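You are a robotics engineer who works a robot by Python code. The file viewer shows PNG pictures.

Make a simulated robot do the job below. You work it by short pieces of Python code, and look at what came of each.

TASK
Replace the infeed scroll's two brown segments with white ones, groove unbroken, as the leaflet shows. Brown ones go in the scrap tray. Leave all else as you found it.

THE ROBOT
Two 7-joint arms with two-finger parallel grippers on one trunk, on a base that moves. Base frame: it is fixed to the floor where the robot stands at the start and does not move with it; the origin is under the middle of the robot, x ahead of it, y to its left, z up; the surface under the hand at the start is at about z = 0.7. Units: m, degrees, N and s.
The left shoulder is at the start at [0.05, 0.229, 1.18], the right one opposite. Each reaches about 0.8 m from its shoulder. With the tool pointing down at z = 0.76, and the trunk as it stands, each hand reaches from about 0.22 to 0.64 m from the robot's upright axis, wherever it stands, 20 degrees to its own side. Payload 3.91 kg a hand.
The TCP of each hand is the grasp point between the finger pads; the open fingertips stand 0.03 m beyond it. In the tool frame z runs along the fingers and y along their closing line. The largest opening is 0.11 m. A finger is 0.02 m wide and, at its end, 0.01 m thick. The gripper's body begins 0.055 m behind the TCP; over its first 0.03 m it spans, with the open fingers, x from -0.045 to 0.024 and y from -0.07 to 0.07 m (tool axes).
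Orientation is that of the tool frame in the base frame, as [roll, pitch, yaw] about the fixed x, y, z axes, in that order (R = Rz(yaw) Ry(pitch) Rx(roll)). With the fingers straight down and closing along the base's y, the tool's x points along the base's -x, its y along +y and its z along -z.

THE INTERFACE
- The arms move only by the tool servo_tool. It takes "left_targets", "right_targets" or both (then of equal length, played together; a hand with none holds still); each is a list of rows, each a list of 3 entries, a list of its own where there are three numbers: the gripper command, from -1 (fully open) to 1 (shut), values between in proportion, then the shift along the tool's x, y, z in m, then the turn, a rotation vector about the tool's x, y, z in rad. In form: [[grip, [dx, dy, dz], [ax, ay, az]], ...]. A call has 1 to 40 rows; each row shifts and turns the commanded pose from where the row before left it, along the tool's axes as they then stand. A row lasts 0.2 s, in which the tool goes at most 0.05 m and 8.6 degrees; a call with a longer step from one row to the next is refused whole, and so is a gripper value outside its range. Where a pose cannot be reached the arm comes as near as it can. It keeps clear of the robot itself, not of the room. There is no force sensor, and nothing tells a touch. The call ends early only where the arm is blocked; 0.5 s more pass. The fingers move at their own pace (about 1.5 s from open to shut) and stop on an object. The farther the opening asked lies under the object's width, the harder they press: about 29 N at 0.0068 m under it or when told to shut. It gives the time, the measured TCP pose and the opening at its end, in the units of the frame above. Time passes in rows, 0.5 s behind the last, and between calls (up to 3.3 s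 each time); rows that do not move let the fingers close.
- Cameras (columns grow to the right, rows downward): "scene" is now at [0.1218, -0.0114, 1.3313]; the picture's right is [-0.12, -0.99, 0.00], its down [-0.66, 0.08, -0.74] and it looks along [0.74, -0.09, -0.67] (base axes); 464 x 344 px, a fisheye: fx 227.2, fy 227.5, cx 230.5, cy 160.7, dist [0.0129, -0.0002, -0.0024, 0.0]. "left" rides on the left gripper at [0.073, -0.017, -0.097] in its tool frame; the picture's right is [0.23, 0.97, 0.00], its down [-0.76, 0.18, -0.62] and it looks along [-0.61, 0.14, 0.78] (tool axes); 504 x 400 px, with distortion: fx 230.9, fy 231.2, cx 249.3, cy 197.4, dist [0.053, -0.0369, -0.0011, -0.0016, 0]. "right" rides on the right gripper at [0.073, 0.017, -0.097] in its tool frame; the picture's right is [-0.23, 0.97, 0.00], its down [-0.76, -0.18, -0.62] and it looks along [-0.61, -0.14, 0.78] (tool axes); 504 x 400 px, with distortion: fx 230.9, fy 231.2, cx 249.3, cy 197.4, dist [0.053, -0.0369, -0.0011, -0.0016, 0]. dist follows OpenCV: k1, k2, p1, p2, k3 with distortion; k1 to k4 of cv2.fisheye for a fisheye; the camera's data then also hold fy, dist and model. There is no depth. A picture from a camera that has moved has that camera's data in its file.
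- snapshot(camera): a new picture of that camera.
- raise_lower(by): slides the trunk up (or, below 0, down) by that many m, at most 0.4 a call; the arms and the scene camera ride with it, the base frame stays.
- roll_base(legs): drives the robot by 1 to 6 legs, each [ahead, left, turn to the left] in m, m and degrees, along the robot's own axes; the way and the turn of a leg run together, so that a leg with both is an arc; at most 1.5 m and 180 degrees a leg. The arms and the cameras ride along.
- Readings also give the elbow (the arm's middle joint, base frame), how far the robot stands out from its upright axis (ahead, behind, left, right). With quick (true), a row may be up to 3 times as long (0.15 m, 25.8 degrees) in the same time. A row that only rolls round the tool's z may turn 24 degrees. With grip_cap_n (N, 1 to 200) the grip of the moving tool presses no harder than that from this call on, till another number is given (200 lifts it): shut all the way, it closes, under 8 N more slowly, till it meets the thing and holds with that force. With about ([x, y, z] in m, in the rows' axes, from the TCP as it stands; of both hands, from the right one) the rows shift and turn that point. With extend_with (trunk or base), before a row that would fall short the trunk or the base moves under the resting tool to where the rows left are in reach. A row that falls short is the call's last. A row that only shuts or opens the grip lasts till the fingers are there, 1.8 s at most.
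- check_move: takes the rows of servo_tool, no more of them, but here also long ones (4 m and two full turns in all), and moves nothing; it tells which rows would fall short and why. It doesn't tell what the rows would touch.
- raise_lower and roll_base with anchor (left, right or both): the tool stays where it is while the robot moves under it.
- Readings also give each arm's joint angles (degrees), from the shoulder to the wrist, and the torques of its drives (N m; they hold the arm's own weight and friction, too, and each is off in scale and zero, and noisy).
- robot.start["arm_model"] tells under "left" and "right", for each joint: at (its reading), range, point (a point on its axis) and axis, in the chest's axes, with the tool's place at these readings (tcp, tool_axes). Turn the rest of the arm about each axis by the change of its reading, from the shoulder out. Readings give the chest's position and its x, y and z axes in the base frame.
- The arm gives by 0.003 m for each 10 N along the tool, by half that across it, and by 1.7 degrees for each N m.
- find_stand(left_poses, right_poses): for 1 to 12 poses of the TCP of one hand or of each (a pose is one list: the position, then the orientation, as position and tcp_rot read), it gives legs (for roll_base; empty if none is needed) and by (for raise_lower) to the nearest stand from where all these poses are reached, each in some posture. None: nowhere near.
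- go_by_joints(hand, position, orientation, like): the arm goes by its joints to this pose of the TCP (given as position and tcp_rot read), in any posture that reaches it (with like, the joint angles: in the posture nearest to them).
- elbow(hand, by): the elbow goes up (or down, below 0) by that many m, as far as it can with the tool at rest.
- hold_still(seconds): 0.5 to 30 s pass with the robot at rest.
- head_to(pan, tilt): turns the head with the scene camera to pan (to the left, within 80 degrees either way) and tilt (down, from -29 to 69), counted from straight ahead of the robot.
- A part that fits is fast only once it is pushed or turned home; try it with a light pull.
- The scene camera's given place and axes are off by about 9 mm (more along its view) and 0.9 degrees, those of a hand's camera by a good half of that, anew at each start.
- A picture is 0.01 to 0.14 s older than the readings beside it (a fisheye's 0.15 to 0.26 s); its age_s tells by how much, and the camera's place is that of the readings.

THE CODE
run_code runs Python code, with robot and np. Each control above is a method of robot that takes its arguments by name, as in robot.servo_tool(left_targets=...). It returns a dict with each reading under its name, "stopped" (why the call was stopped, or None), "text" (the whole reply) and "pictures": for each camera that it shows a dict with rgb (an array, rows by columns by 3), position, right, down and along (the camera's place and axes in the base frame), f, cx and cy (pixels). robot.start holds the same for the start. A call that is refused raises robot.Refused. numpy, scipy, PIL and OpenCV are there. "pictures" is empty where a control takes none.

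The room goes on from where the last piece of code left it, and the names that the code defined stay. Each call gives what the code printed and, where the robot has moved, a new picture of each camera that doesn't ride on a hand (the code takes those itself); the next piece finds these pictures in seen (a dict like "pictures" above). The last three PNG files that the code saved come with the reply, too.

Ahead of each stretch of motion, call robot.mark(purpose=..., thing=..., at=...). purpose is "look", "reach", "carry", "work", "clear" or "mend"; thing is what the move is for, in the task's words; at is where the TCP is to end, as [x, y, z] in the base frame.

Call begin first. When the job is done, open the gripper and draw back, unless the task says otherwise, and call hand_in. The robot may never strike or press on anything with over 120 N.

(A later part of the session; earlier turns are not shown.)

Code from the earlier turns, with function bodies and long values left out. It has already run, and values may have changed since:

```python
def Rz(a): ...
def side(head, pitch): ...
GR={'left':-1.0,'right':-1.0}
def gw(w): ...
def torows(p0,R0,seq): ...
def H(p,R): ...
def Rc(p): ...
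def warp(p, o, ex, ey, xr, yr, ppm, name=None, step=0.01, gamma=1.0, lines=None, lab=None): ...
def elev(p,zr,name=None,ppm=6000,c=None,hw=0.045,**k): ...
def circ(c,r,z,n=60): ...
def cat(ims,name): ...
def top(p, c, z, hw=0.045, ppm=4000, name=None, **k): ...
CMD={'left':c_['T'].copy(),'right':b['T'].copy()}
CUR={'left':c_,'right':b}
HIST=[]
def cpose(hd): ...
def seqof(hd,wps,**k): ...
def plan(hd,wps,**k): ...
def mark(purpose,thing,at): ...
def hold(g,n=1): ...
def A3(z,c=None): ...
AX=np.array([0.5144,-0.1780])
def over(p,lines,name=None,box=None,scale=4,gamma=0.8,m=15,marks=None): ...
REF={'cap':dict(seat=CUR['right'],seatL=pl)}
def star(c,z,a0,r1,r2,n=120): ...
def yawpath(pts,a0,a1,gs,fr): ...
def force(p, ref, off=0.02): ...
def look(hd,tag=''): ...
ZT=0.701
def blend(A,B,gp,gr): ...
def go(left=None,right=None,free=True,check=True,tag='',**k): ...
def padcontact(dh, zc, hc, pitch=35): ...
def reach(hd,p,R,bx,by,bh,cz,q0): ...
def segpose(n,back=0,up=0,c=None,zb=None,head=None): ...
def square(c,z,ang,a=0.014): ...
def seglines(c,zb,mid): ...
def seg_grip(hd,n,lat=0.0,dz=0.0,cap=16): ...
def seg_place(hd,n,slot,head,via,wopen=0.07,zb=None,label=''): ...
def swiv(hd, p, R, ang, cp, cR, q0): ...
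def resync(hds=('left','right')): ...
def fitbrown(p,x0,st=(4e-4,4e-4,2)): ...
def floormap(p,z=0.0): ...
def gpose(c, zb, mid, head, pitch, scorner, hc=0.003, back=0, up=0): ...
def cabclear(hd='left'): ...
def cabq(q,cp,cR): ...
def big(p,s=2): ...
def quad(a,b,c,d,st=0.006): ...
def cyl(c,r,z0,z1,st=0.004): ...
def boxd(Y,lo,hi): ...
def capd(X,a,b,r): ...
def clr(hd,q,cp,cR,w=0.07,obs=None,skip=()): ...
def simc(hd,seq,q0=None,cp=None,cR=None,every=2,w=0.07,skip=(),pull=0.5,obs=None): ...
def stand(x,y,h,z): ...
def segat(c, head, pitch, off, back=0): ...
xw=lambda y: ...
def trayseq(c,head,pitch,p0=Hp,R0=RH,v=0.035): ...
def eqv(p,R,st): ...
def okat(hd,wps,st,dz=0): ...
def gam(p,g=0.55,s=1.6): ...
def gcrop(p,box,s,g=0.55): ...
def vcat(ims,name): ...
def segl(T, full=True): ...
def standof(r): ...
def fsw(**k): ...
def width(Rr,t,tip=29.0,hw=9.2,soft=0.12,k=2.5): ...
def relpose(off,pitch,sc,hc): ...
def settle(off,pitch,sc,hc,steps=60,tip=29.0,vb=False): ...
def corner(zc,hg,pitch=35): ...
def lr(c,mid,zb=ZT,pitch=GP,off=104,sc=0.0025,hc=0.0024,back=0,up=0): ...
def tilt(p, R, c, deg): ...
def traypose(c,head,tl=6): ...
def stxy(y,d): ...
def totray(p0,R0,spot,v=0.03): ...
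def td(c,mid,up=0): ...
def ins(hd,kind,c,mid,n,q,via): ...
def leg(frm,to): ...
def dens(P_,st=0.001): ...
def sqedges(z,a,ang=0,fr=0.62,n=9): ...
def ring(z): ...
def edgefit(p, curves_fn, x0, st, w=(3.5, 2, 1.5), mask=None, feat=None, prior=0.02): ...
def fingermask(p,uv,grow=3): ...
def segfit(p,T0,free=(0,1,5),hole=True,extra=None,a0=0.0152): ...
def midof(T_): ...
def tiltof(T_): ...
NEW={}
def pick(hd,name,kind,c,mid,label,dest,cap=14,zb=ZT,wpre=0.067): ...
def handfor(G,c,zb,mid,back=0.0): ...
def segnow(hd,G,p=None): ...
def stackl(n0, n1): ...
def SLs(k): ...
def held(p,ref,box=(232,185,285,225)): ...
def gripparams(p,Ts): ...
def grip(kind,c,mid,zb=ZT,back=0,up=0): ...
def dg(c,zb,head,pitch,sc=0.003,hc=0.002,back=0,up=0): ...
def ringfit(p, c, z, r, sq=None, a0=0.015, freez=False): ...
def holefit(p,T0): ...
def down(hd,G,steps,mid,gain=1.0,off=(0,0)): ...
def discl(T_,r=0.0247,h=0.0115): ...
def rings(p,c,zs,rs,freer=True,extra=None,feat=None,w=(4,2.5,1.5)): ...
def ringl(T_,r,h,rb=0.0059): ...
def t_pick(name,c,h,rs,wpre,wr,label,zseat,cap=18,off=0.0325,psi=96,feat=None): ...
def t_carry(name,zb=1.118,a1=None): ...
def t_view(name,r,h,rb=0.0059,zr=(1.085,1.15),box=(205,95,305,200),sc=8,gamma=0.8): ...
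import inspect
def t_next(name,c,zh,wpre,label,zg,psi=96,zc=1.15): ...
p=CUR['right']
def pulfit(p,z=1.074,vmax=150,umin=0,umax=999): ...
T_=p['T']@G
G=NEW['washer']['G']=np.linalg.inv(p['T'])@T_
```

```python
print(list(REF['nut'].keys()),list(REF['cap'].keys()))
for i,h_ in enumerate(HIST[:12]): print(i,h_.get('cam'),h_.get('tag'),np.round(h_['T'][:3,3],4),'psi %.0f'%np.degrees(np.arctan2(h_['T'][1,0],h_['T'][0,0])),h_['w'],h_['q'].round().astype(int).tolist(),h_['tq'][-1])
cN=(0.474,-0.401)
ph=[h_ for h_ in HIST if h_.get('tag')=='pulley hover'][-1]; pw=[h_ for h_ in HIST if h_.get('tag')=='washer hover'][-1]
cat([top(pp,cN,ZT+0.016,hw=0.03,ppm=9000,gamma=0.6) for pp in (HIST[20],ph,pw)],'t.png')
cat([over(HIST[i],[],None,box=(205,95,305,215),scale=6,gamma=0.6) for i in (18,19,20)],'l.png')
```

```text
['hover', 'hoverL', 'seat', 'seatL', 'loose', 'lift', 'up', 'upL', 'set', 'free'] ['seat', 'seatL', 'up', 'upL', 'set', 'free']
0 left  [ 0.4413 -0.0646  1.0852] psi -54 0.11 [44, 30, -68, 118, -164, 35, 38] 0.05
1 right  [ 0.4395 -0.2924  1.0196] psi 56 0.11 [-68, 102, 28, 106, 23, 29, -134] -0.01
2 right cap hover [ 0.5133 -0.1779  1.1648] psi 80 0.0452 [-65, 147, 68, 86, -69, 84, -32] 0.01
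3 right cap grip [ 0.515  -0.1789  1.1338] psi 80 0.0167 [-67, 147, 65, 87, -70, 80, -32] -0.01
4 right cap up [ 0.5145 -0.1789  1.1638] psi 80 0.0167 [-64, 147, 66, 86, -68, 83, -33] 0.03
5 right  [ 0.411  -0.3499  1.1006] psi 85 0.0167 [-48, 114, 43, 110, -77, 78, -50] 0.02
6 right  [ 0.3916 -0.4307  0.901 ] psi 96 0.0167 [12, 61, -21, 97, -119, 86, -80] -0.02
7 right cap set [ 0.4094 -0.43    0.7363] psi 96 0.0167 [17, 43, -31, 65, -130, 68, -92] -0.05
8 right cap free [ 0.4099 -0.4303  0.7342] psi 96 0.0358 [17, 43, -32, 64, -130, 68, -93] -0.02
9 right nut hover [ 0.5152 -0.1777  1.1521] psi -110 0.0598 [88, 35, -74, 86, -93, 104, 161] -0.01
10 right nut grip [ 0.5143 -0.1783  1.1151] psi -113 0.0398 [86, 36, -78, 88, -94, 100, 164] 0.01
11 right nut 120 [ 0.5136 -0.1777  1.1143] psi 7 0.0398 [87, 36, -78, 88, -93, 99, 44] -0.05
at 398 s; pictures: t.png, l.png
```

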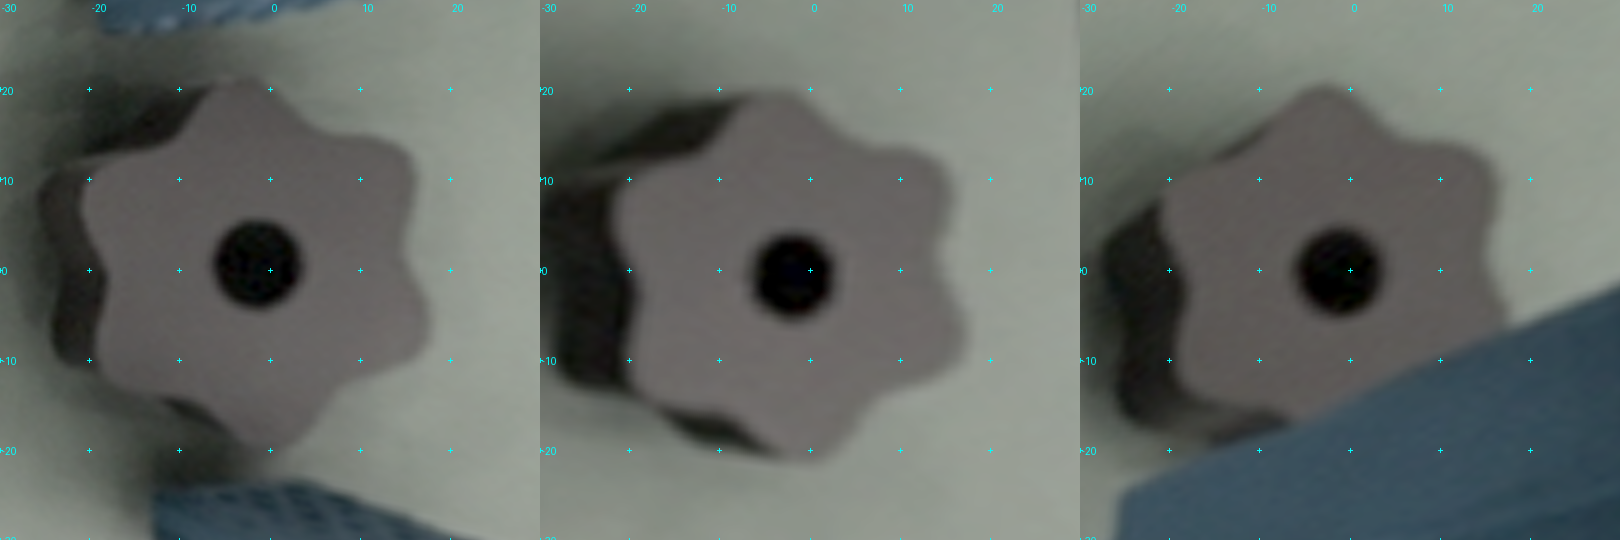

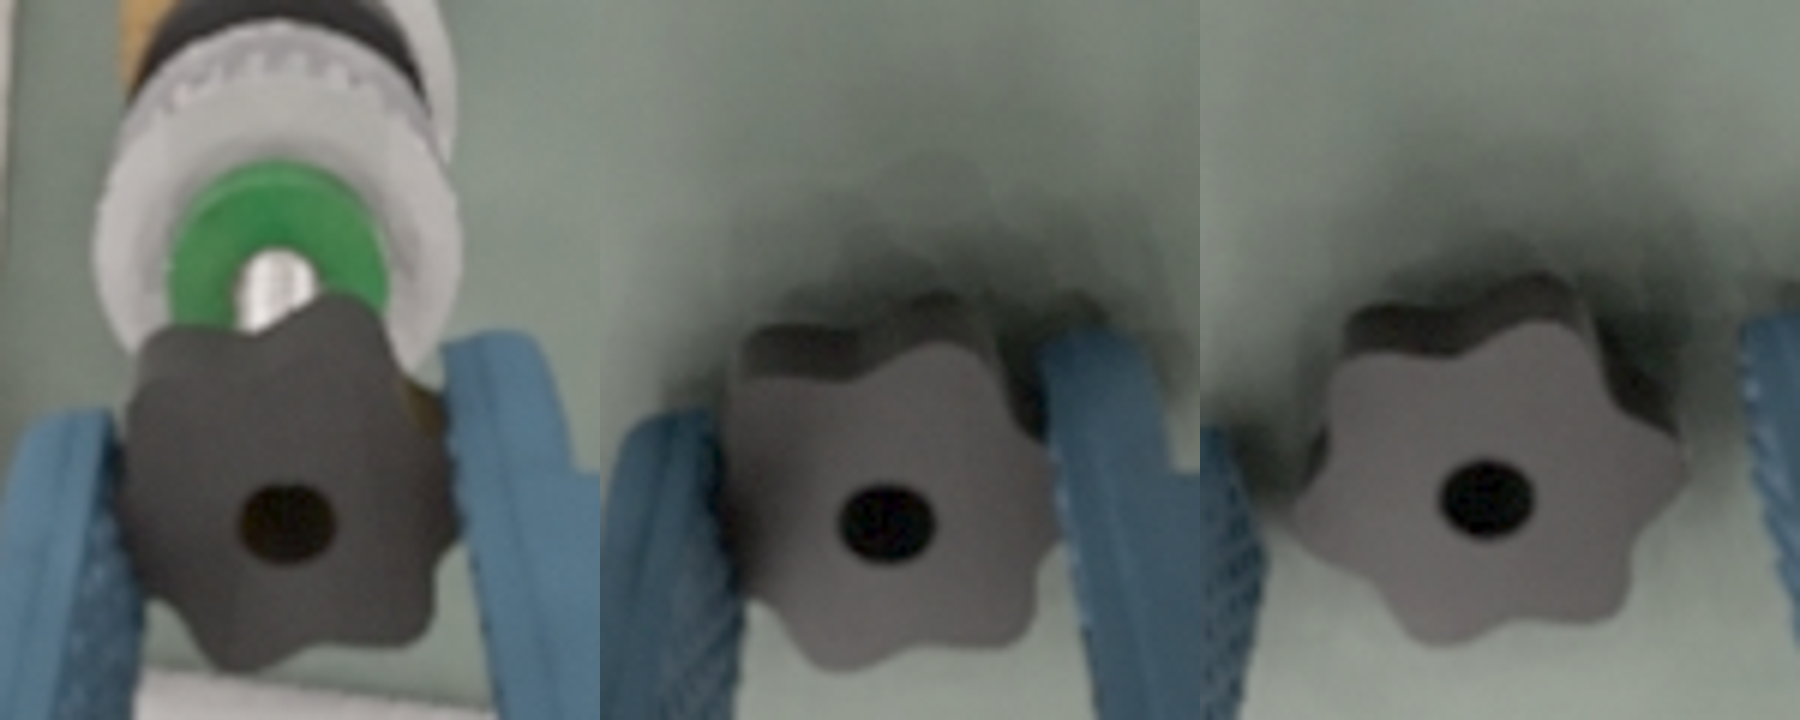

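```python
mark('clear','green washer',A3(1.145))
cN=(0.4742,-0.3993)
print([ (j['range']) for j in robot.start['arm_model']['right']['joints']] if 'joints' in robot.start['arm_model']['right'] else robot.start['arm_model']['right'].keys())
go(right=hold(gw(0.046)),tag='washer seat',free=False); NEW['washer']['seat']=CUR['right']; NEW['washer']['seatL']=look('left')
CMD['right']=blend(CMD['right'],CUR['right']['Tm'],0.6,0.3)
rows=t_next('nut',cN,0.756,0.054,'star nut',ZT+0.0325,psi=95)
go(right=rows,tag='nut hover2')
p=CUR['right']; pl=NEW['washer']['afterL']=look('left')
def nutfit(p,c,z,a0,fixz=True):
    cur=lambda x:[star(x[:2],z,x[2],x[3],x[4]),circ(x[:2],x[5],z)]
    return edgefit(p,cur,[c[0],c[1],a0,0.0205,0.0165,0.0049],[0.001,0.001,2,0.0003,0.0003,0.0003],w=(3,2,1.5),mask=lambda uv,x:fingermask(p,uv))[:3]
x,r_,n_=nutfit(p,cN,ZT+0.016,5); print(x,r_,n_)
cat([over(p,[star(x[:2],ZT+0.016,x[2],x[3],x[4]),circ(x[:2],x[5],ZT+0.016)],None,box=(195,85,315,205),scale=7,gamma=0.6),elev(pl,(1.055,1.12),None,ppm=10000,gamma=0.8,hw=0.025),elev(REF['washer']['hoverL'],(1.055,1.12),None,ppm=10000,gamma=0.8,hw=0.025)],'l.png')
```

```text
dict_keys(['at', 'range', 'point', 'axis', 'slides', 'tcp', 'tool_axes'])
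right at [ 0.5133 -0.1761  1.1064] w 0.0463 meas-cmd [ 0.49 -0.87 -0.67 -0.07 -0.09  0.05] q [107, 31, -109, 86, -75, 81, -46] tq [12.9, -0.93, 5.49, -1.48, 0.01, 0.04, -0.04]
t 398.7 chest [-0.0007, -0.0156, 1.2618]
14 [ 0.474 -0.399  0.756] [62, 43, -107, 57, -89, 49, -78] err 0.0 el [ 0.25 -0.45  1.14]
worst {'scroll': (0.089, 'cam', 11), 'shaft': (0.013, 'fing', 1), 'leaflet': (0.036, 'fing', 14), 'tray': (0.239, 'body', 14), 'cab': (0.589, 'cam', 0), 'wall': (0.34, 'body', 0), 'table': (0.11, 'body', 14)}
15
right at [ 0.4723 -0.3981  0.7536] w 0.0545 meas-cmd [-2.02  1.35 -2.65  0.06  0.31 -0.03] q [65, 41, -115, 56, -83, 45, -79] tq [12.26, 3.06, 3.29, -0.81, -0.18, -0.1, 0.02]
t 402.2 chest [-0.0021, -0.0152, 1.2669]
[ 0.4741 -0.3989  5.5145  0.0208  0.0167  0.005 ] 0.09 176
at 402 s; pictures: scene, l.png
```

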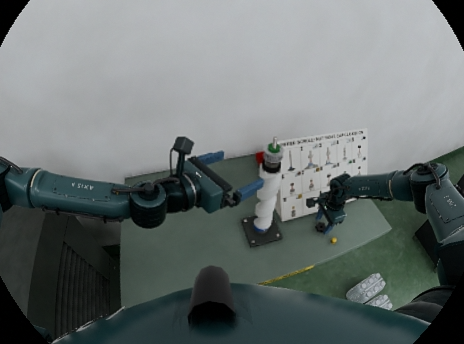

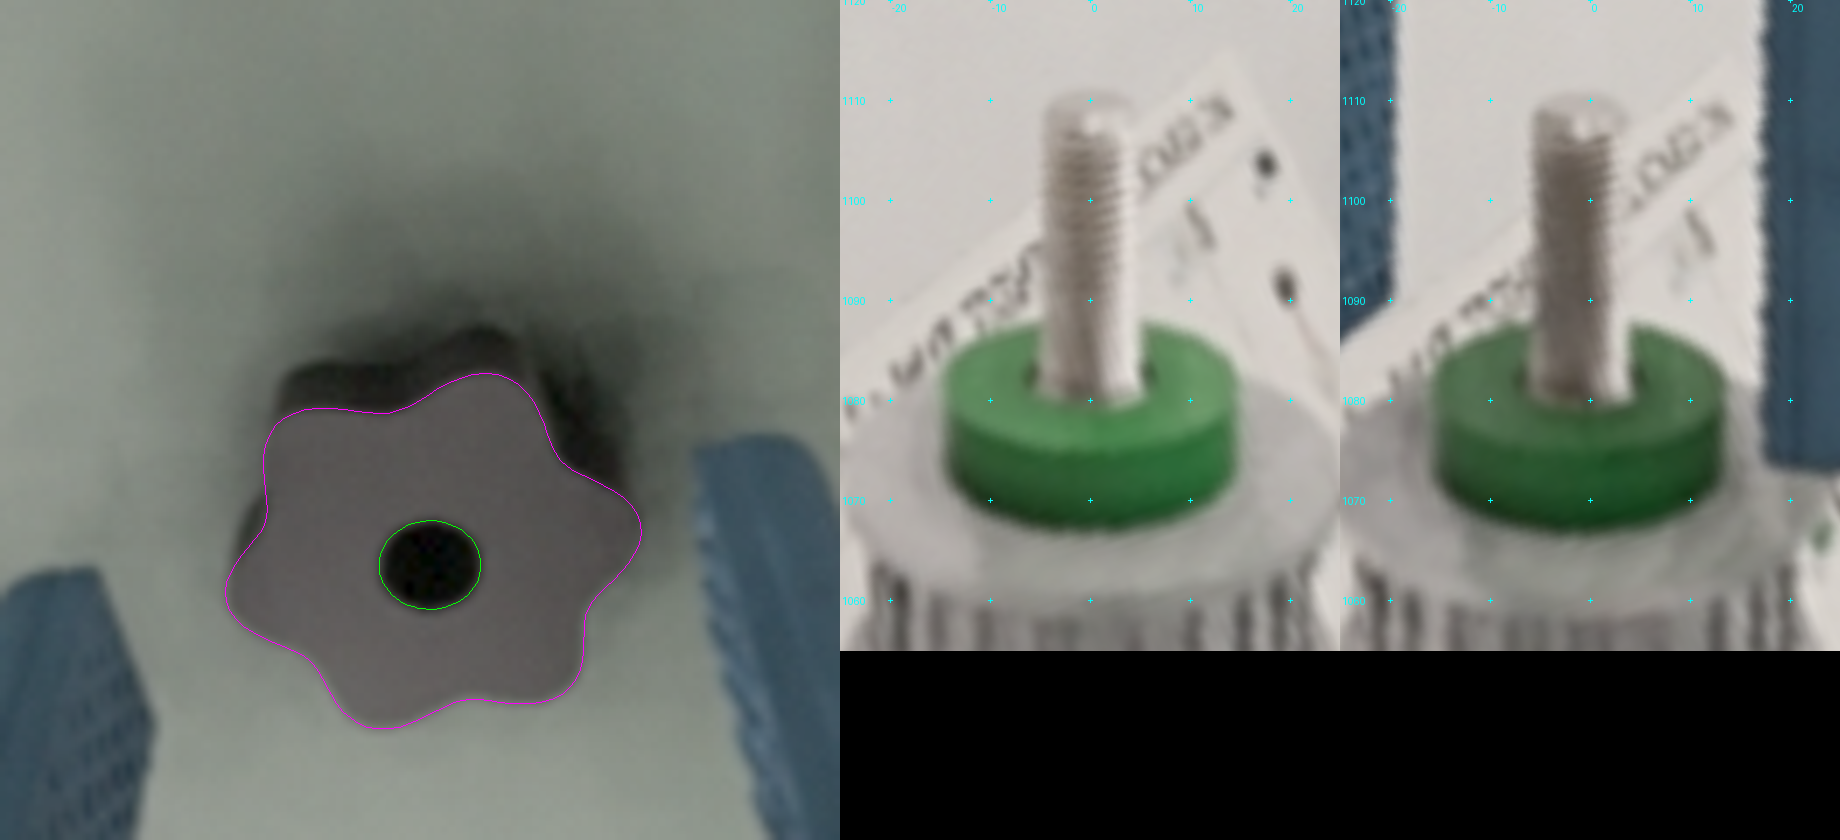

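```python
D=NEW['nut']={}; D['hover']=CUR['right']; cN=x[:2].copy()
go(right=plan('right',[(A3(ZT+0.0333,cN),side(95.5,90),gw(0.054))],v=0.012,ease=False)+hold(1.0),tag='nut grip2',grip_cap_n=200,free=False); p=D['grip']=CUR['right']
x,r_,n_=nutfit(p,cN,ZT+0.016,5.5); print(x,r_,n_)
for z in (0.014,0.015,0.016,0.017,0.018): print(z,nutfit(p,cN,ZT+z,5.5))
G=D['G']=np.linalg.inv(p['T'])@H(np.r_[x[:2],ZT],Rz(0)); print('in hand',np.round(G[:3,3]*1000,1))
print(robot.start['arm_model']['right']['range'])
cat([over(p,[star(x[:2],ZT+0.016,x[2],x[3],x[4]),circ(x[:2],x[5],ZT+0.016)],None,box=(195,95,315,215),scale=7,gamma=0.6),over(HIST[10],[],None,box=(195,95,315,215),scale=7,gamma=0.6)],'l.png')
```

```text
right at [ 0.4741 -0.3989  0.7343] w 0.0346 meas-cmd [ 0.16  0.03 -0.05 -0.04 -0.05  0.05] q [61, 38, -113, 50, -81, 44, -83] tq [12.13, 2.22, 3.14, -1.42, -0.03, -0.01, -0.05]
t 403.6 chest [-0.0021, -0.0152, 1.2669]
[ 0.4742 -0.3975  5.4537  0.0208  0.0166  0.005 ] 0.11 133
0.014 (array([ 0.4741, -0.3988,  5.4451,  0.0212,  0.0169,  0.0051]), 0.11, 133)
0.015 (array([ 0.4741, -0.3981,  5.4735,  0.021 ,  0.0168,  0.005 ]), 0.09, 133)
0.016 (array([ 0.4742, -0.3975,  5.4537,  0.0208,  0.0166,  0.005 ]), 0.11, 133)
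0.017 (array([ 0.4743, -0.3968,  5.453 ,  0.0207,  0.0165,  0.005 ]), 0.1, 133)
0.018 (array([ 0.4744, -0.3961,  5.4326,  0.0205,  0.0164,  0.0049]), 0.1, 133)
in hand [ 1.4  0.1 33.2]
[[-66.0, 170.0], [-23.0, 147.0], [-147.0, 147.0], [2.0, 144.0], [-164.0, 164.0], [-115.0, 115.0], [-172.0, 172.0]]
at 404 s; pictures: scene, l.png
```

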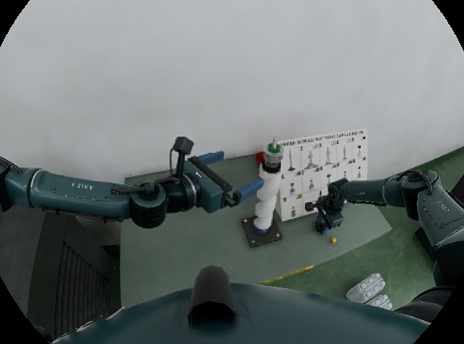

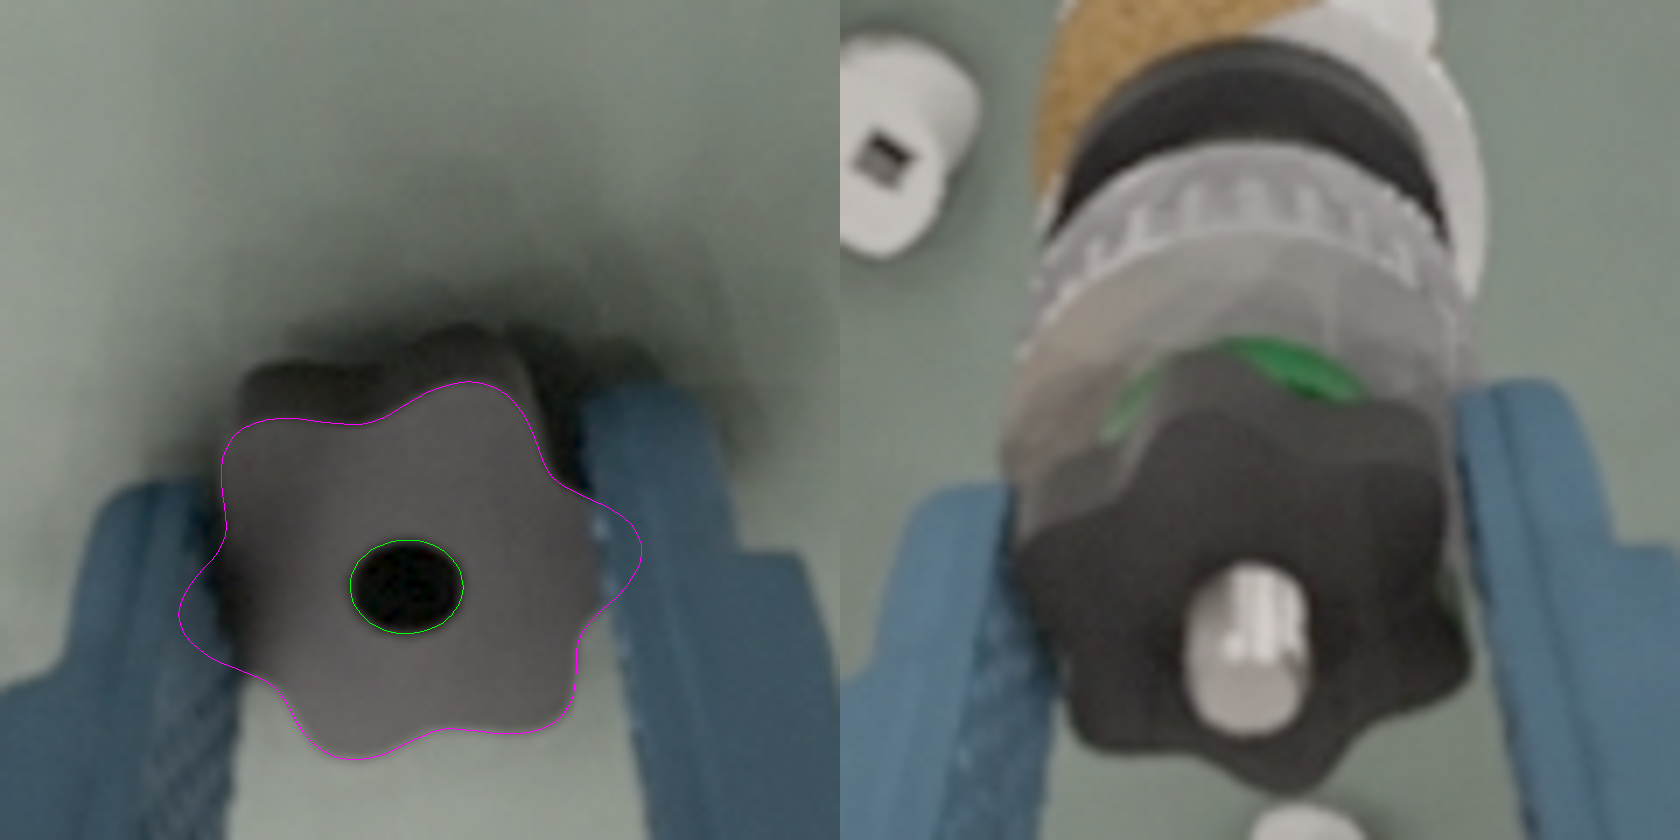

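```python
p0,R0=cpose('right'); pt,Rt=handfor(G,AX,1.118,109.5)
mark('carry','star nut',handfor(G,AX,1.089,109.5)[0])
pts=[p0+[0,0,0.05],np.array([0.47,-0.355,1.0]),np.array([0.49,-0.25,pt[2]+0.01]),pt+[0,0,0.007],pt]
sq=seqof('right',yawpath(pts,95.5,205,[None]*5,[0.05,0.55,0.85,1,1]),v=0.038,w=8.4,rnd=0.7); print(len(sq)); simc('right',sq,every=3,w=0.035)
go(right=torows(*cpose('right'),sq),tag='nut over'); D['over']=p=CUR['right']; D['overL']=pl=look('left'); T_=segnow('right',G)
def nview(zr=(1.08,1.14)):
    p,pl=CUR['right'],CUR['left']; T_=p['T']@NEW['nut']['G']; a=midof(T_)+5.45; c=T_[:2,3]; z=T_[2,3]
    L_=[star(c,z+0.016,a,0.0208,0.0166),circ(c,0.005,z+0.016),star(c,z,a,0.0208,0.0166),circ(c,0.005,z)]; S_=[circ(AX,0.004,1.110),circ(AX,0.0147,1.082)]
    cat([over(p,L_+S_,None,box=(200,95,310,215),scale=7,gamma=0.6),elev(pl,zr,None,ppm=13000,gamma=0.7,hw=0.037,lines=L_[:3]+S_)],'l.png')
nview()
print('pulley',pulfit(p)); print('washer',rings(p,AX,[1.082],[0.0147],extra=lambda uv:uv[:,1]<140))
```

```text
17
0 [ 0.474 -0.399  0.752] [64, 41, -113, 55, -84, 46, -82] err 0.0 el [ 0.26 -0.44  1.15]
3 [ 0.473 -0.385  0.85 ] [75, 51, -111, 76, -92, 57, -91] err 0.0 el [ 0.24 -0.48  1.21]
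6 [ 0.471 -0.366  0.944] [84, 57, -106, 89, -93, 69, -110] err 0.0 el [ 0.22 -0.5   1.24]
9 [ 0.475 -0.331  1.036] [93, 57, -101, 95, -89, 81, -126] err 0.0 el [ 0.23 -0.5   1.27]
12 [ 0.486 -0.273  1.126] [102, 49, -97, 94, -82, 91, -137] err 0.0 el [ 0.26 -0.47  1.31]
15 [ 0.512 -0.189  1.158] [104, 34, -96, 85, -79, 93, -153] err 0.0 el [ 0.3  -0.4   1.33]
16 [ 0.516 -0.178  1.151] [103, 32, -97, 83, -79, 92, -155] err 0.0 el [ 0.31 -0.4   1.33]
worst {'scroll': (0.091, 'cam', 1), 'shaft': (0.015, 'fing', 16), 'leaflet': (0.042, 'fing', 0), 'tray': (0.238, 'body', 0), 'cab': (0.602, 'body', 16), 'wall': (0.346, 'body', 16), 'table': (0.106, 'body', 0)}
right at [ 0.5158 -0.1799  1.1523] w 0.0346 meas-cmd [ 0.04 -2.63  1.16  0.26  0.22 -0.16] q [108, 32, -103, 84, -74, 89, -156] tq [13.34, -0.42, 6.22, -1.49, -0.11, -0.1, 0.03]
t 407.4 chest [-0.0022, -0.0146, 1.2636]
segment at [ 0.5143 -0.1805  1.1191] off axis mm [-0.1 -2.5] mid 109.4 tilt [ 0.1 -0.1]
pulley (array([ 0.5145, -0.1793,  0.0251]), 0.13, 36)
washer (array([ 0.5113, -0.18  ,  0.0142]), 0.07, 27)
at 407 s; pictures: scene, l.png
```

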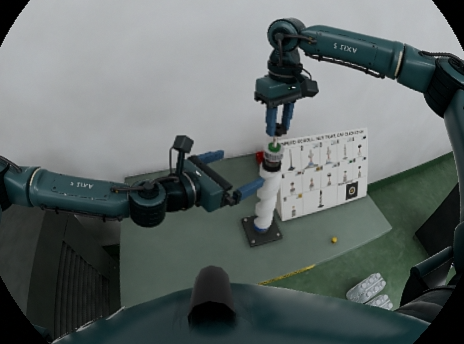

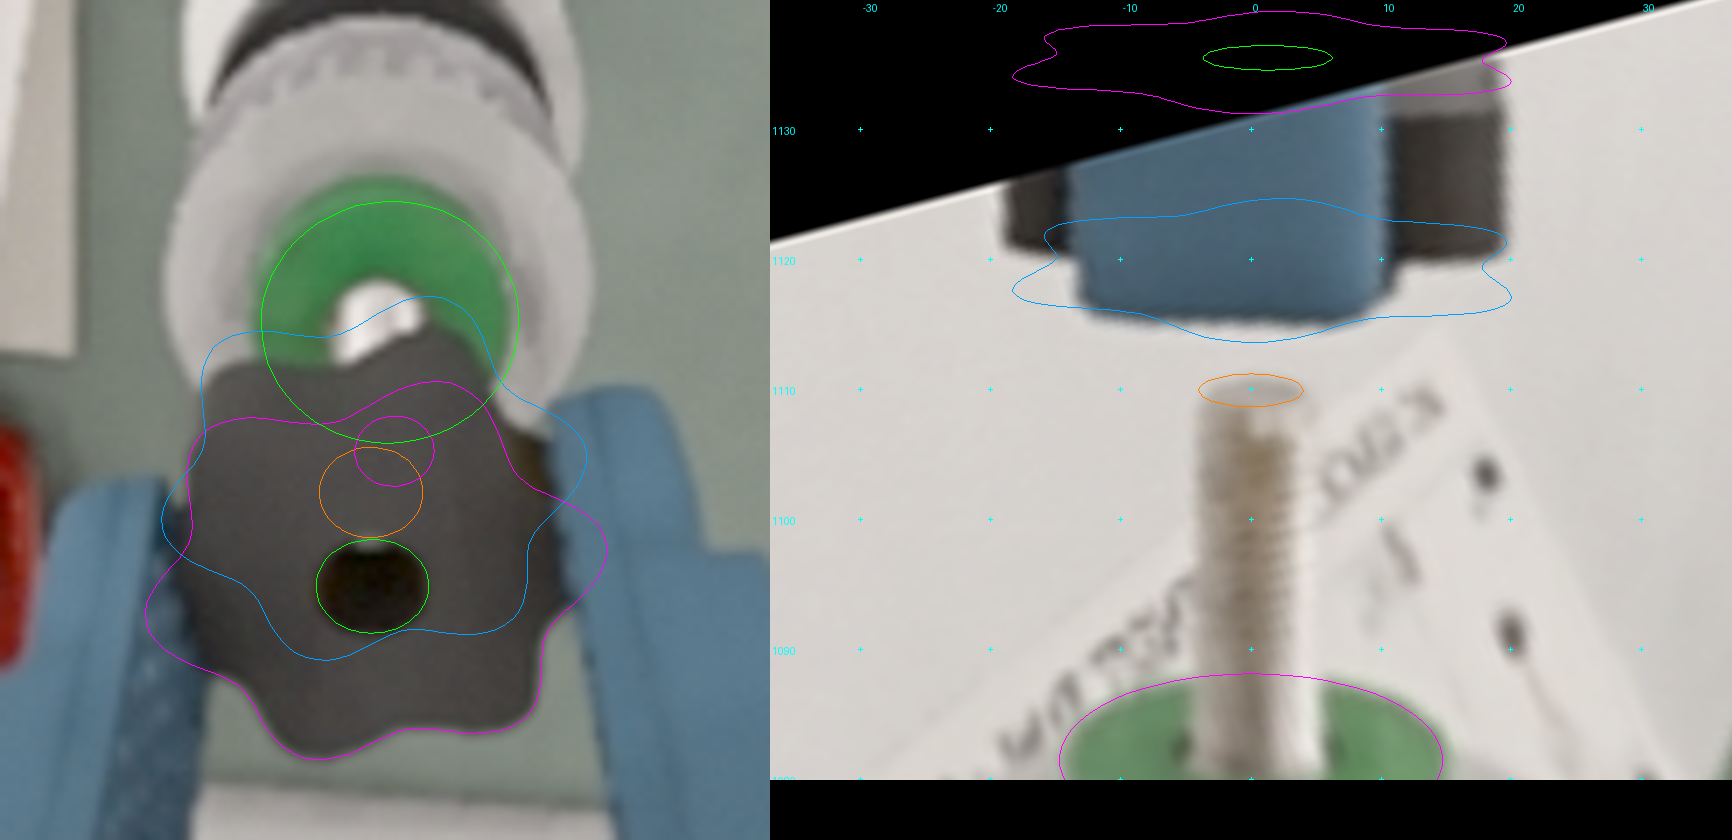

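```python
def shiftrows(hd,d,steps):
    p0,R0=cpose(hd); z=0; sq=[]
    for s in steps: z+=s; sq.append((p0+np.r_[d[0],d[1],-z],R0,GR[hd]))
    return torows(p0,R0,sq)
go(right=shiftrows('right',(-0.0002,0.001),[0.003,0.003]),tag='nut tip'); p=CUR['right']; pl=look('left'); T_=segnow('right',G)
nview()
print('pulley',pulfit(p),'nut',(p['T']@G)[:3,3])
cat([elev(REF['nut'][k],(1.07,1.13),None,ppm=11000,gamma=0.6,hw=0.028) for k in('hoverL','seatL','upL')],'t.png')
```

```text
right at [ 0.5158 -0.1784  1.1466] w 0.0346 meas-cmd [ 0.34  1.01  0.55  0.2   0.11 -0.2 ] q [107, 32, -103, 84, -75, 88, -155] tq [13.18, -0.79, 5.89, -1.37, -0.13, -0.05, 0.01]
t 408.1 chest [-0.0021, -0.0143, 1.2636]
segment at [ 0.5144 -0.1785  1.1135] off axis mm [ 0.  -0.5] mid 109.3 tilt [ 0.1 -0.1]
pulley (array([ 0.5142, -0.1788,  0.025 ]), 0.16, 34) nut [ 0.5145 -0.1783  1.1136]
at 408 s; pictures: scene, l.png, t.png
```

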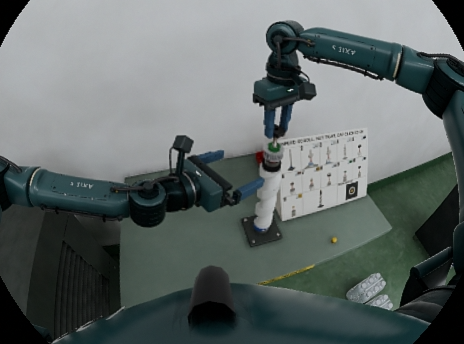

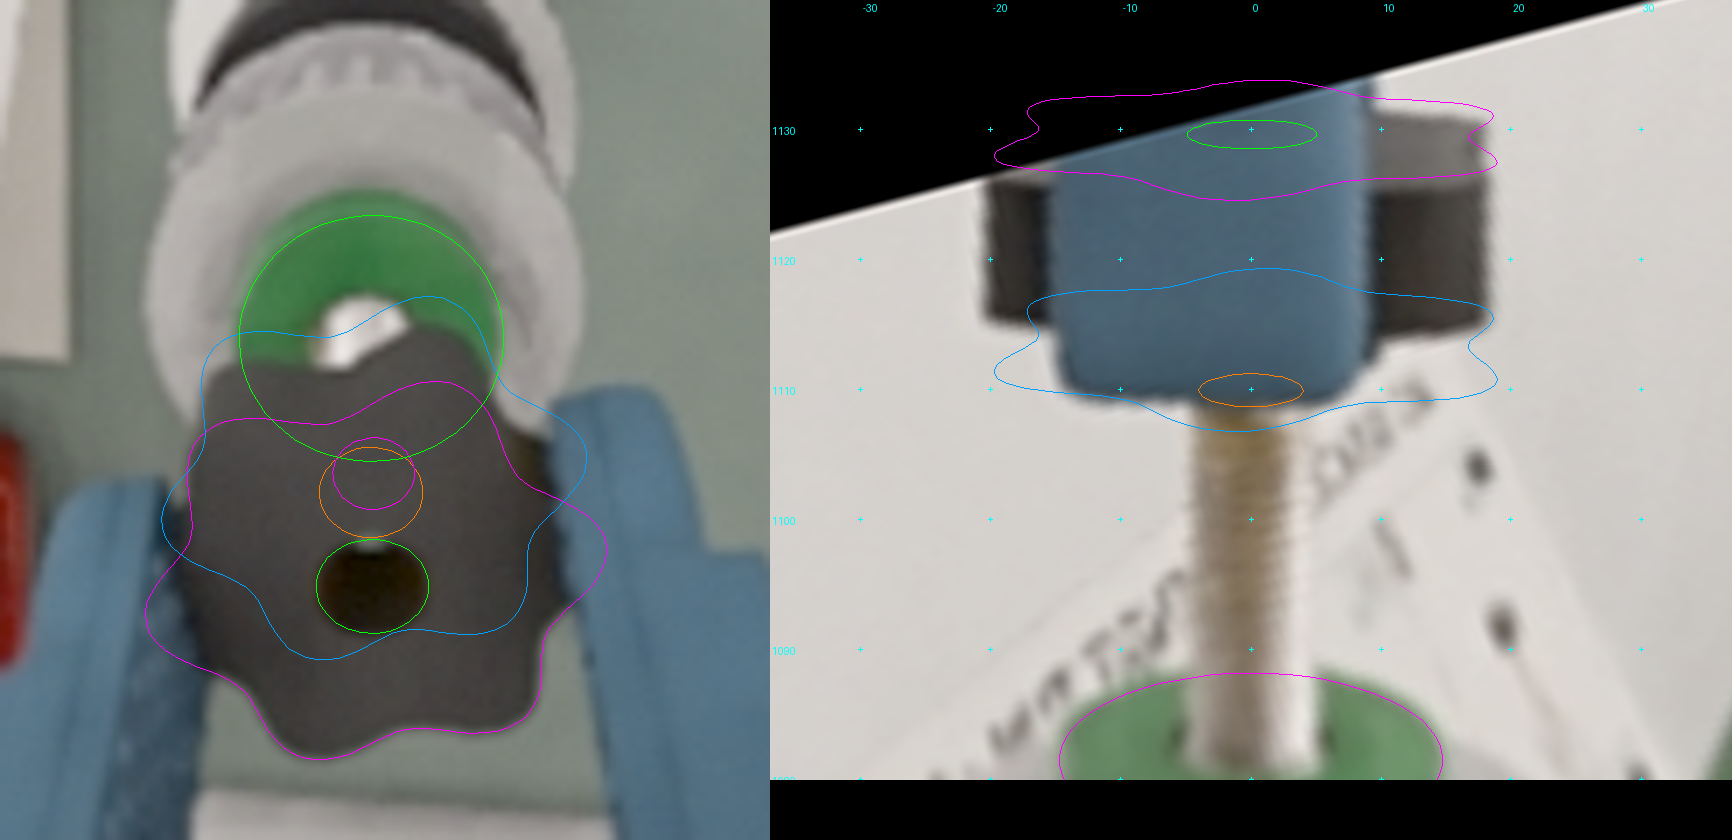

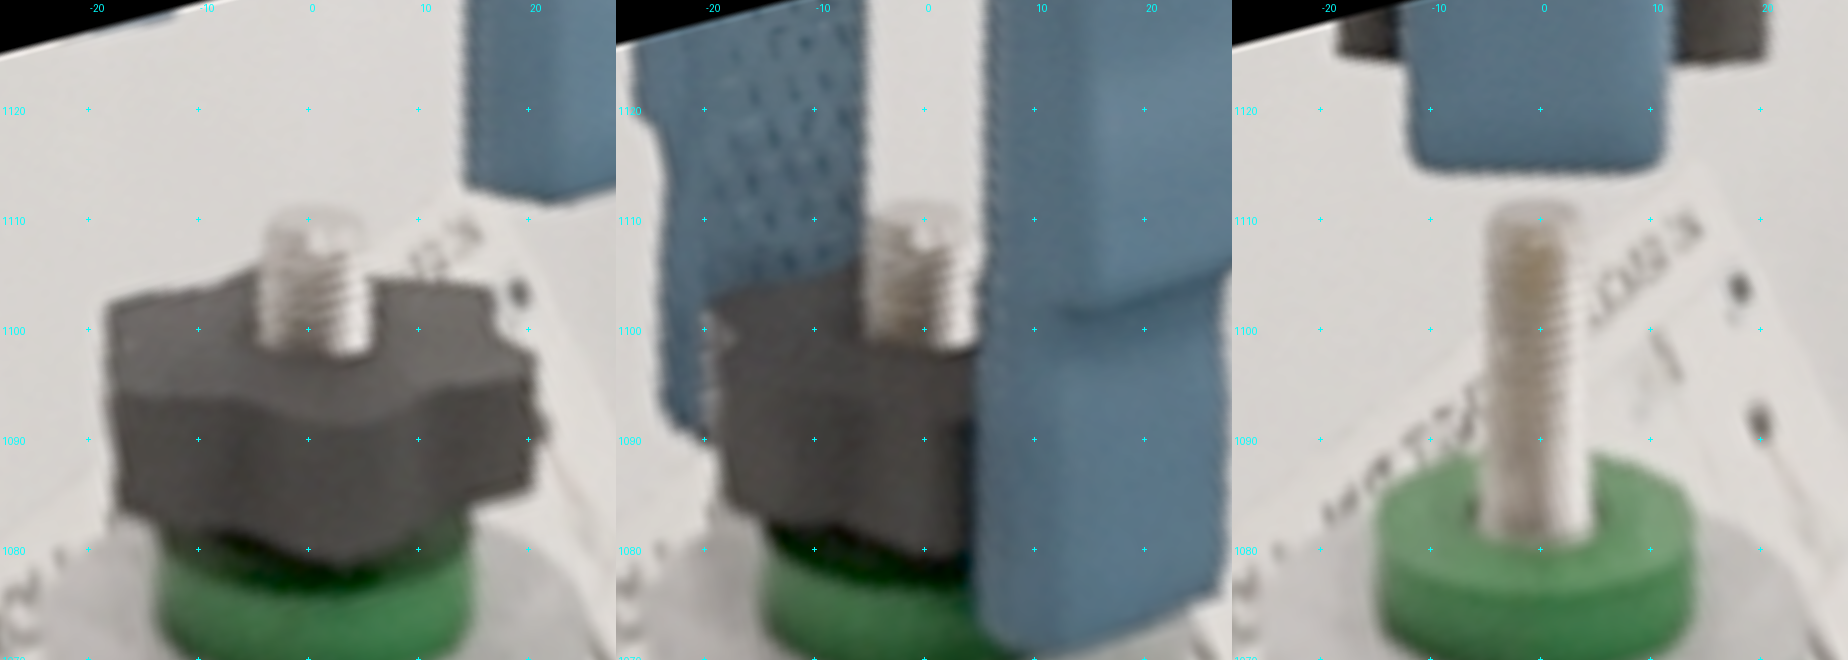

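```python
ref=CUR['right']
go(right=shiftrows('right',(-0.0004,-0.0005),[0.0015,0.002,0.003,0.004,0.005,0.005]),tag='nut on',free=False); p=CUR['right']; pl=look('left'); T_=segnow('right',G)
print(force(p,ref)); nview((1.07,1.13))
print('nut',(p['T']@G)[:3,3])
```

```text
right at [ 0.5154 -0.1789  1.1261] w 0.0346 meas-cmd [ 0.18 -0.01  0.21  0.15  0.12 -0.22] q [106, 32, -105, 85, -75, 85, -155] tq [12.98, -0.2, 5.85, -1.52, -0.22, -0.09, 0.01]
t 409.6 chest [-0.0028, -0.0165, 1.2629]
segment at [ 0.514  -0.1793  1.093 ] off axis mm [-0.4 -1.3] mid 109.3 tilt [ 0.1 -0.1]
[ 0.5 -0.2 -0.4]
nut [ 0.5141 -0.1793  1.0931]
at 410 s; pictures: scene, l.png
```

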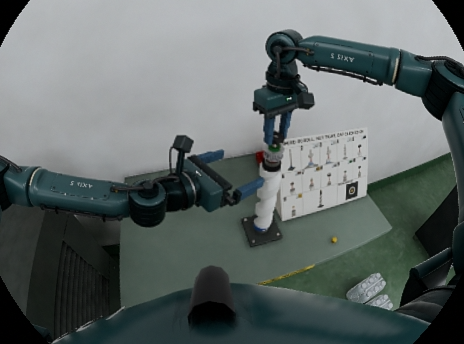

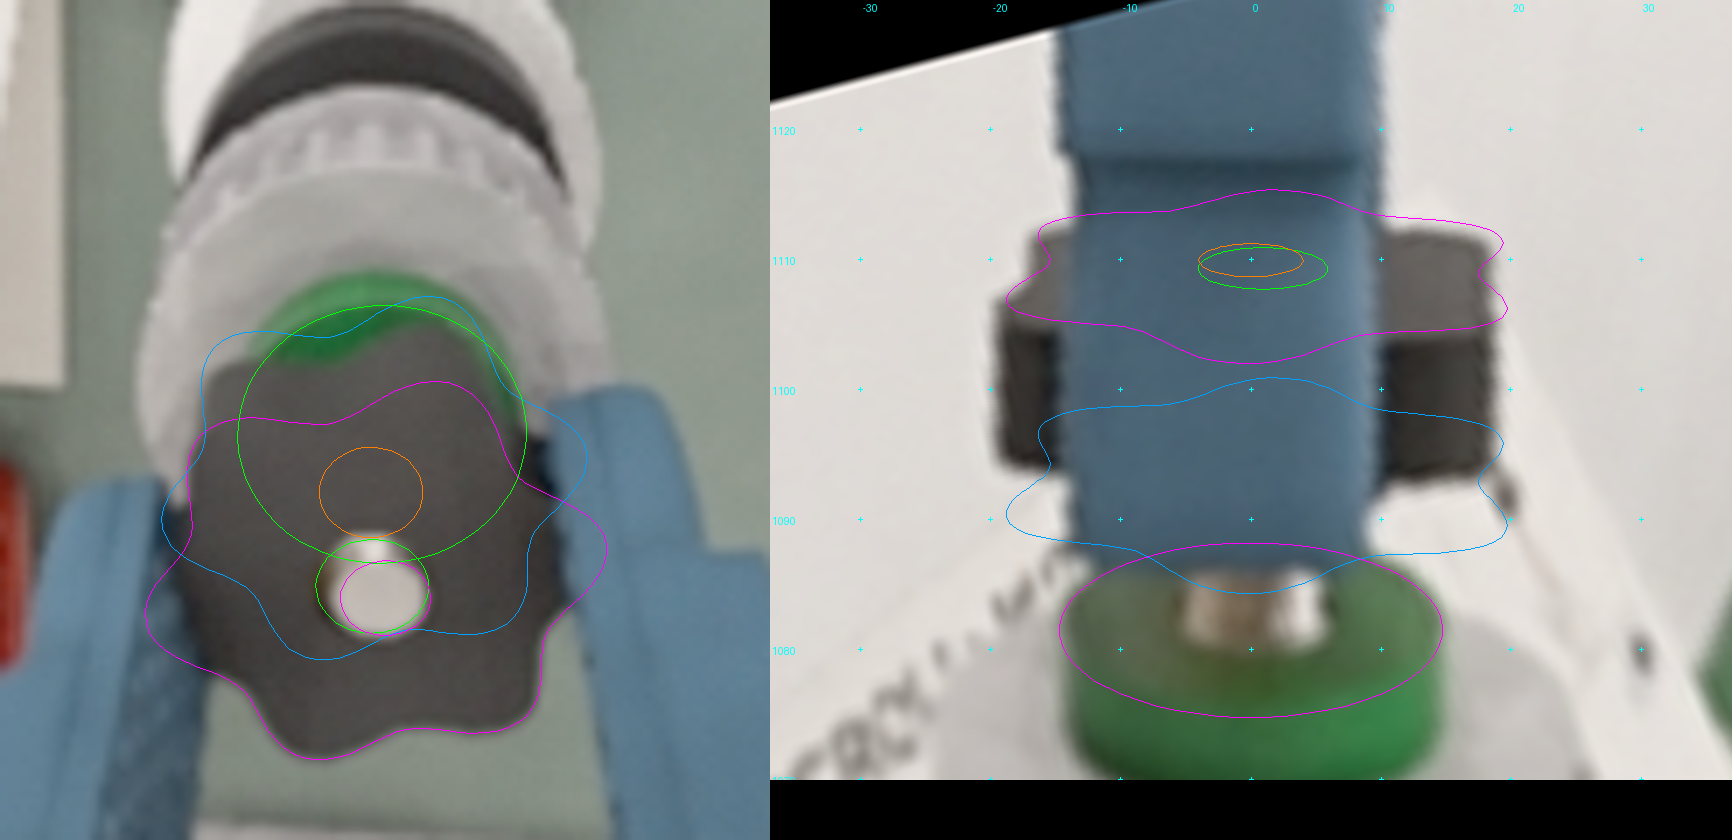

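```python
ref=CUR['right']; mark('work','star nut',A3(1.1162))
go(right=shiftrows('right',(0.0,0.0002),[0.0025,0.002]),tag='nut rest',free=False); p=CUR['right']; pl=look('left'); T_=segnow('right',G)
print(force(p,ref)); nview((1.07,1.13))
print('nut',(p['T']@G)[:3,3])
def nutz(pl):
    # height of the nut's top face and of the washer, from the left camera, by a strip at the right lobe
    im=np.asarray(elev(pl,(1.07,1.12),None,ppm=10000,gamma=1.0,hw=0.025,grid=False) if 'grid' in inspect.signature(warp).parameters else elev(pl,(1.07,1.12),None,ppm=10000,gamma=1.0,hw=0.025)).astype(float).mean(2)
    s=im[:,370:400].mean(1); d=np.convolve(s,[1]*6+[0]+[-1]*6,'same')/6; z=1120-np.arange(len(s))/10
    k=[i for i in range(10,len(s)-10) if abs(d[i])>12 and abs(d[i])==np.abs(d[max(0,i-12):i+12]).max()]
    return [(round(z[i],1),int(d[i])) for i in k]
print(nutz(pl)); print(nutz(REF['nut']['hoverL']))
print([round(float(h_['T'][2,3]),4) for h_ in HIST[-4:]],[h_['tq'].tolist() for h_ in HIST[-2:]])
```

```text
right at [ 0.5154 -0.1787  1.1216] w 0.0346 meas-cmd [-0.13  0.46  2.27  0.12  0.    0.13] q [106, 32, -105, 85, -76, 85, -155] tq [11.92, -1.09, 4.77, -0.96, -0.29, 0.03, -0.07]
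t 410.3 chest [-0.0033, -0.0164, 1.263]
segment at [ 0.5139 -0.1789  1.0897] off axis mm [-0.5 -0.9] mid 109.4 tilt [ 0.1 -0.1]
[-0.2 -0.5 -2.8]
nut [ 0.5138 -0.1786  1.0906]
[(np.float64(1110.0), -60), (np.float64(1100.9), -19), (np.float64(1089.5), 71), (np.float64(1085.4), -32)]
[(np.float64(1112.8), 22), (np.float64(1110.0), -19), (np.float64(1104.5), -69), (np.float64(1095.0), -15)]
[1.1524, 1.1469, 1.1263, 1.1239] [[12.98, -0.2, 5.85, -1.52, -0.22, -0.09, 0.01], [11.92, -1.09, 4.77, -0.96, -0.29, 0.03, -0.07]]
at 410 s; pictures: scene, l.png
```

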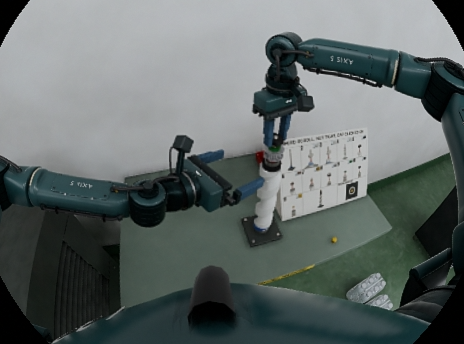

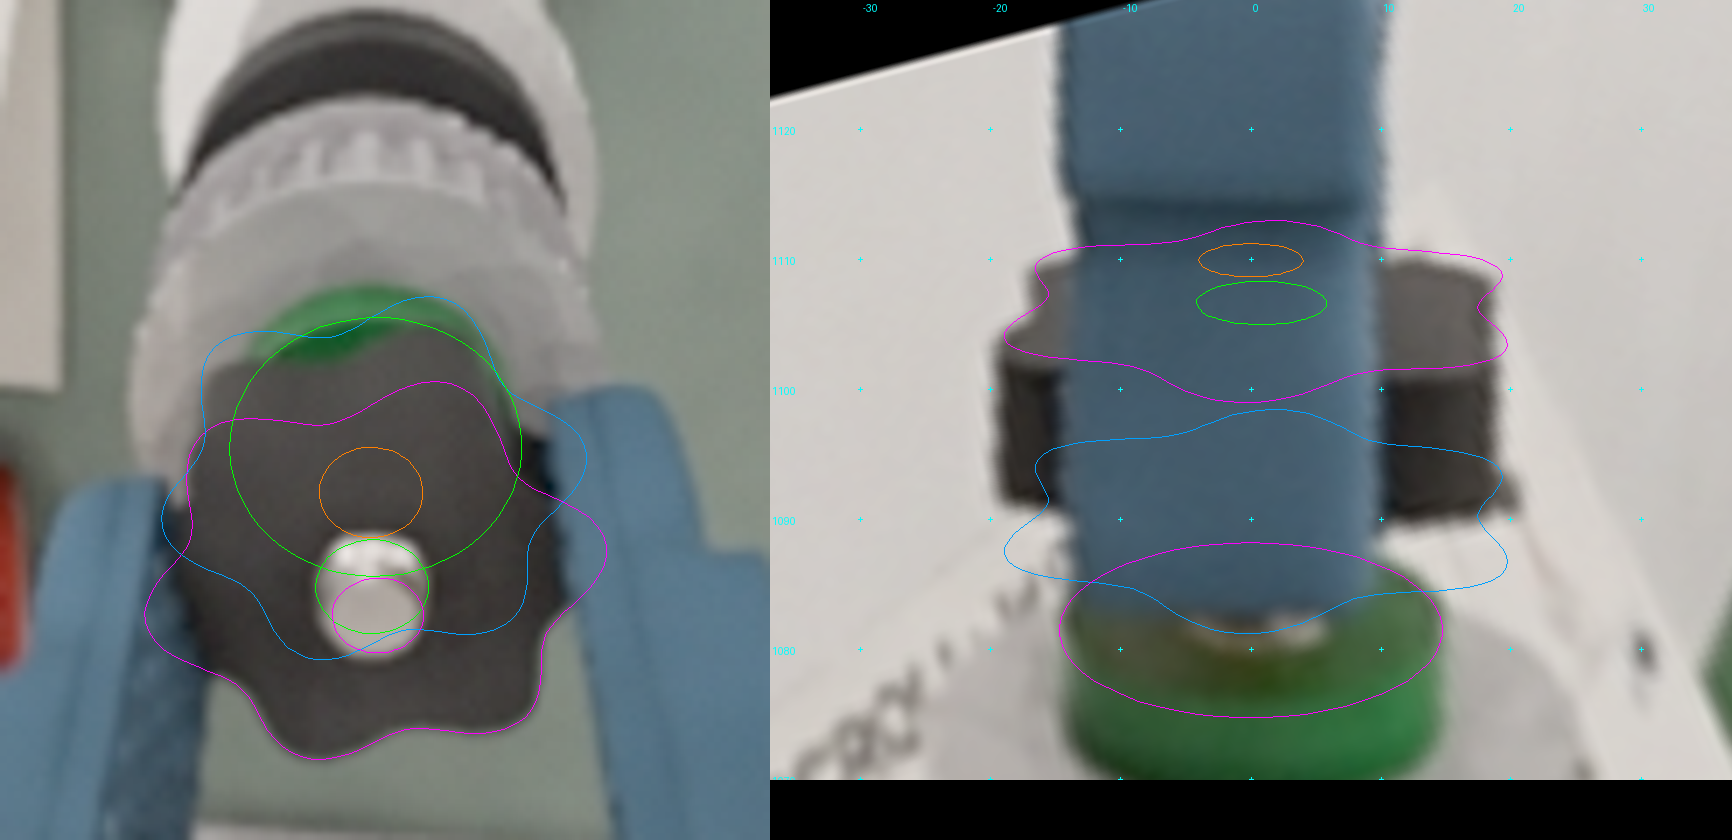

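```python
NS=[(CUR['right'],CUR['left'])]; nref=ref
def turnrows(deg,push,g=1.0):
    s=np.sign(deg); rest=deg-8*s; n=int(np.ceil(abs(rest)/23.0))
    return [[g,[0,0,push],[0,0,-np.radians(8*s)]]]+[[g,[0,0,0],[0,0,-np.radians(rest)/n]] for _ in range(n)]
rows=turnrows(-300,0.001)
try:
    go(right=rows,tag='nut -300',free=False,about=[0.0008,0,0])
except robot.Refused as e:
    print('refused',e); go(right=rows,tag='nut -300',free=False)
p=CUR['right']; pl=look('left'); NS.append((p,pl)); print(force(p,nref),(p['T']@G)[:3,3],nutz(pl)); nview((1.07,1.13))
```

```text
right at [ 0.5154 -0.1787  1.1206] w 0.0344 meas-cmd [-0.43  0.41  2.19 -0.16  0.04  0.56] q [119, 26, -125, 85, -61, 73, 140] tq [10.66, -0.63, 2.97, -2.77, -0.33, 0.19, 0.06]
t 413.6 chest [-0.0031, -0.0161, 1.2625]
[-0.3 -1.5 -4. ] [ 0.5146 -0.1798  1.0896] []
at 414 s; pictures: scene, l.png
```

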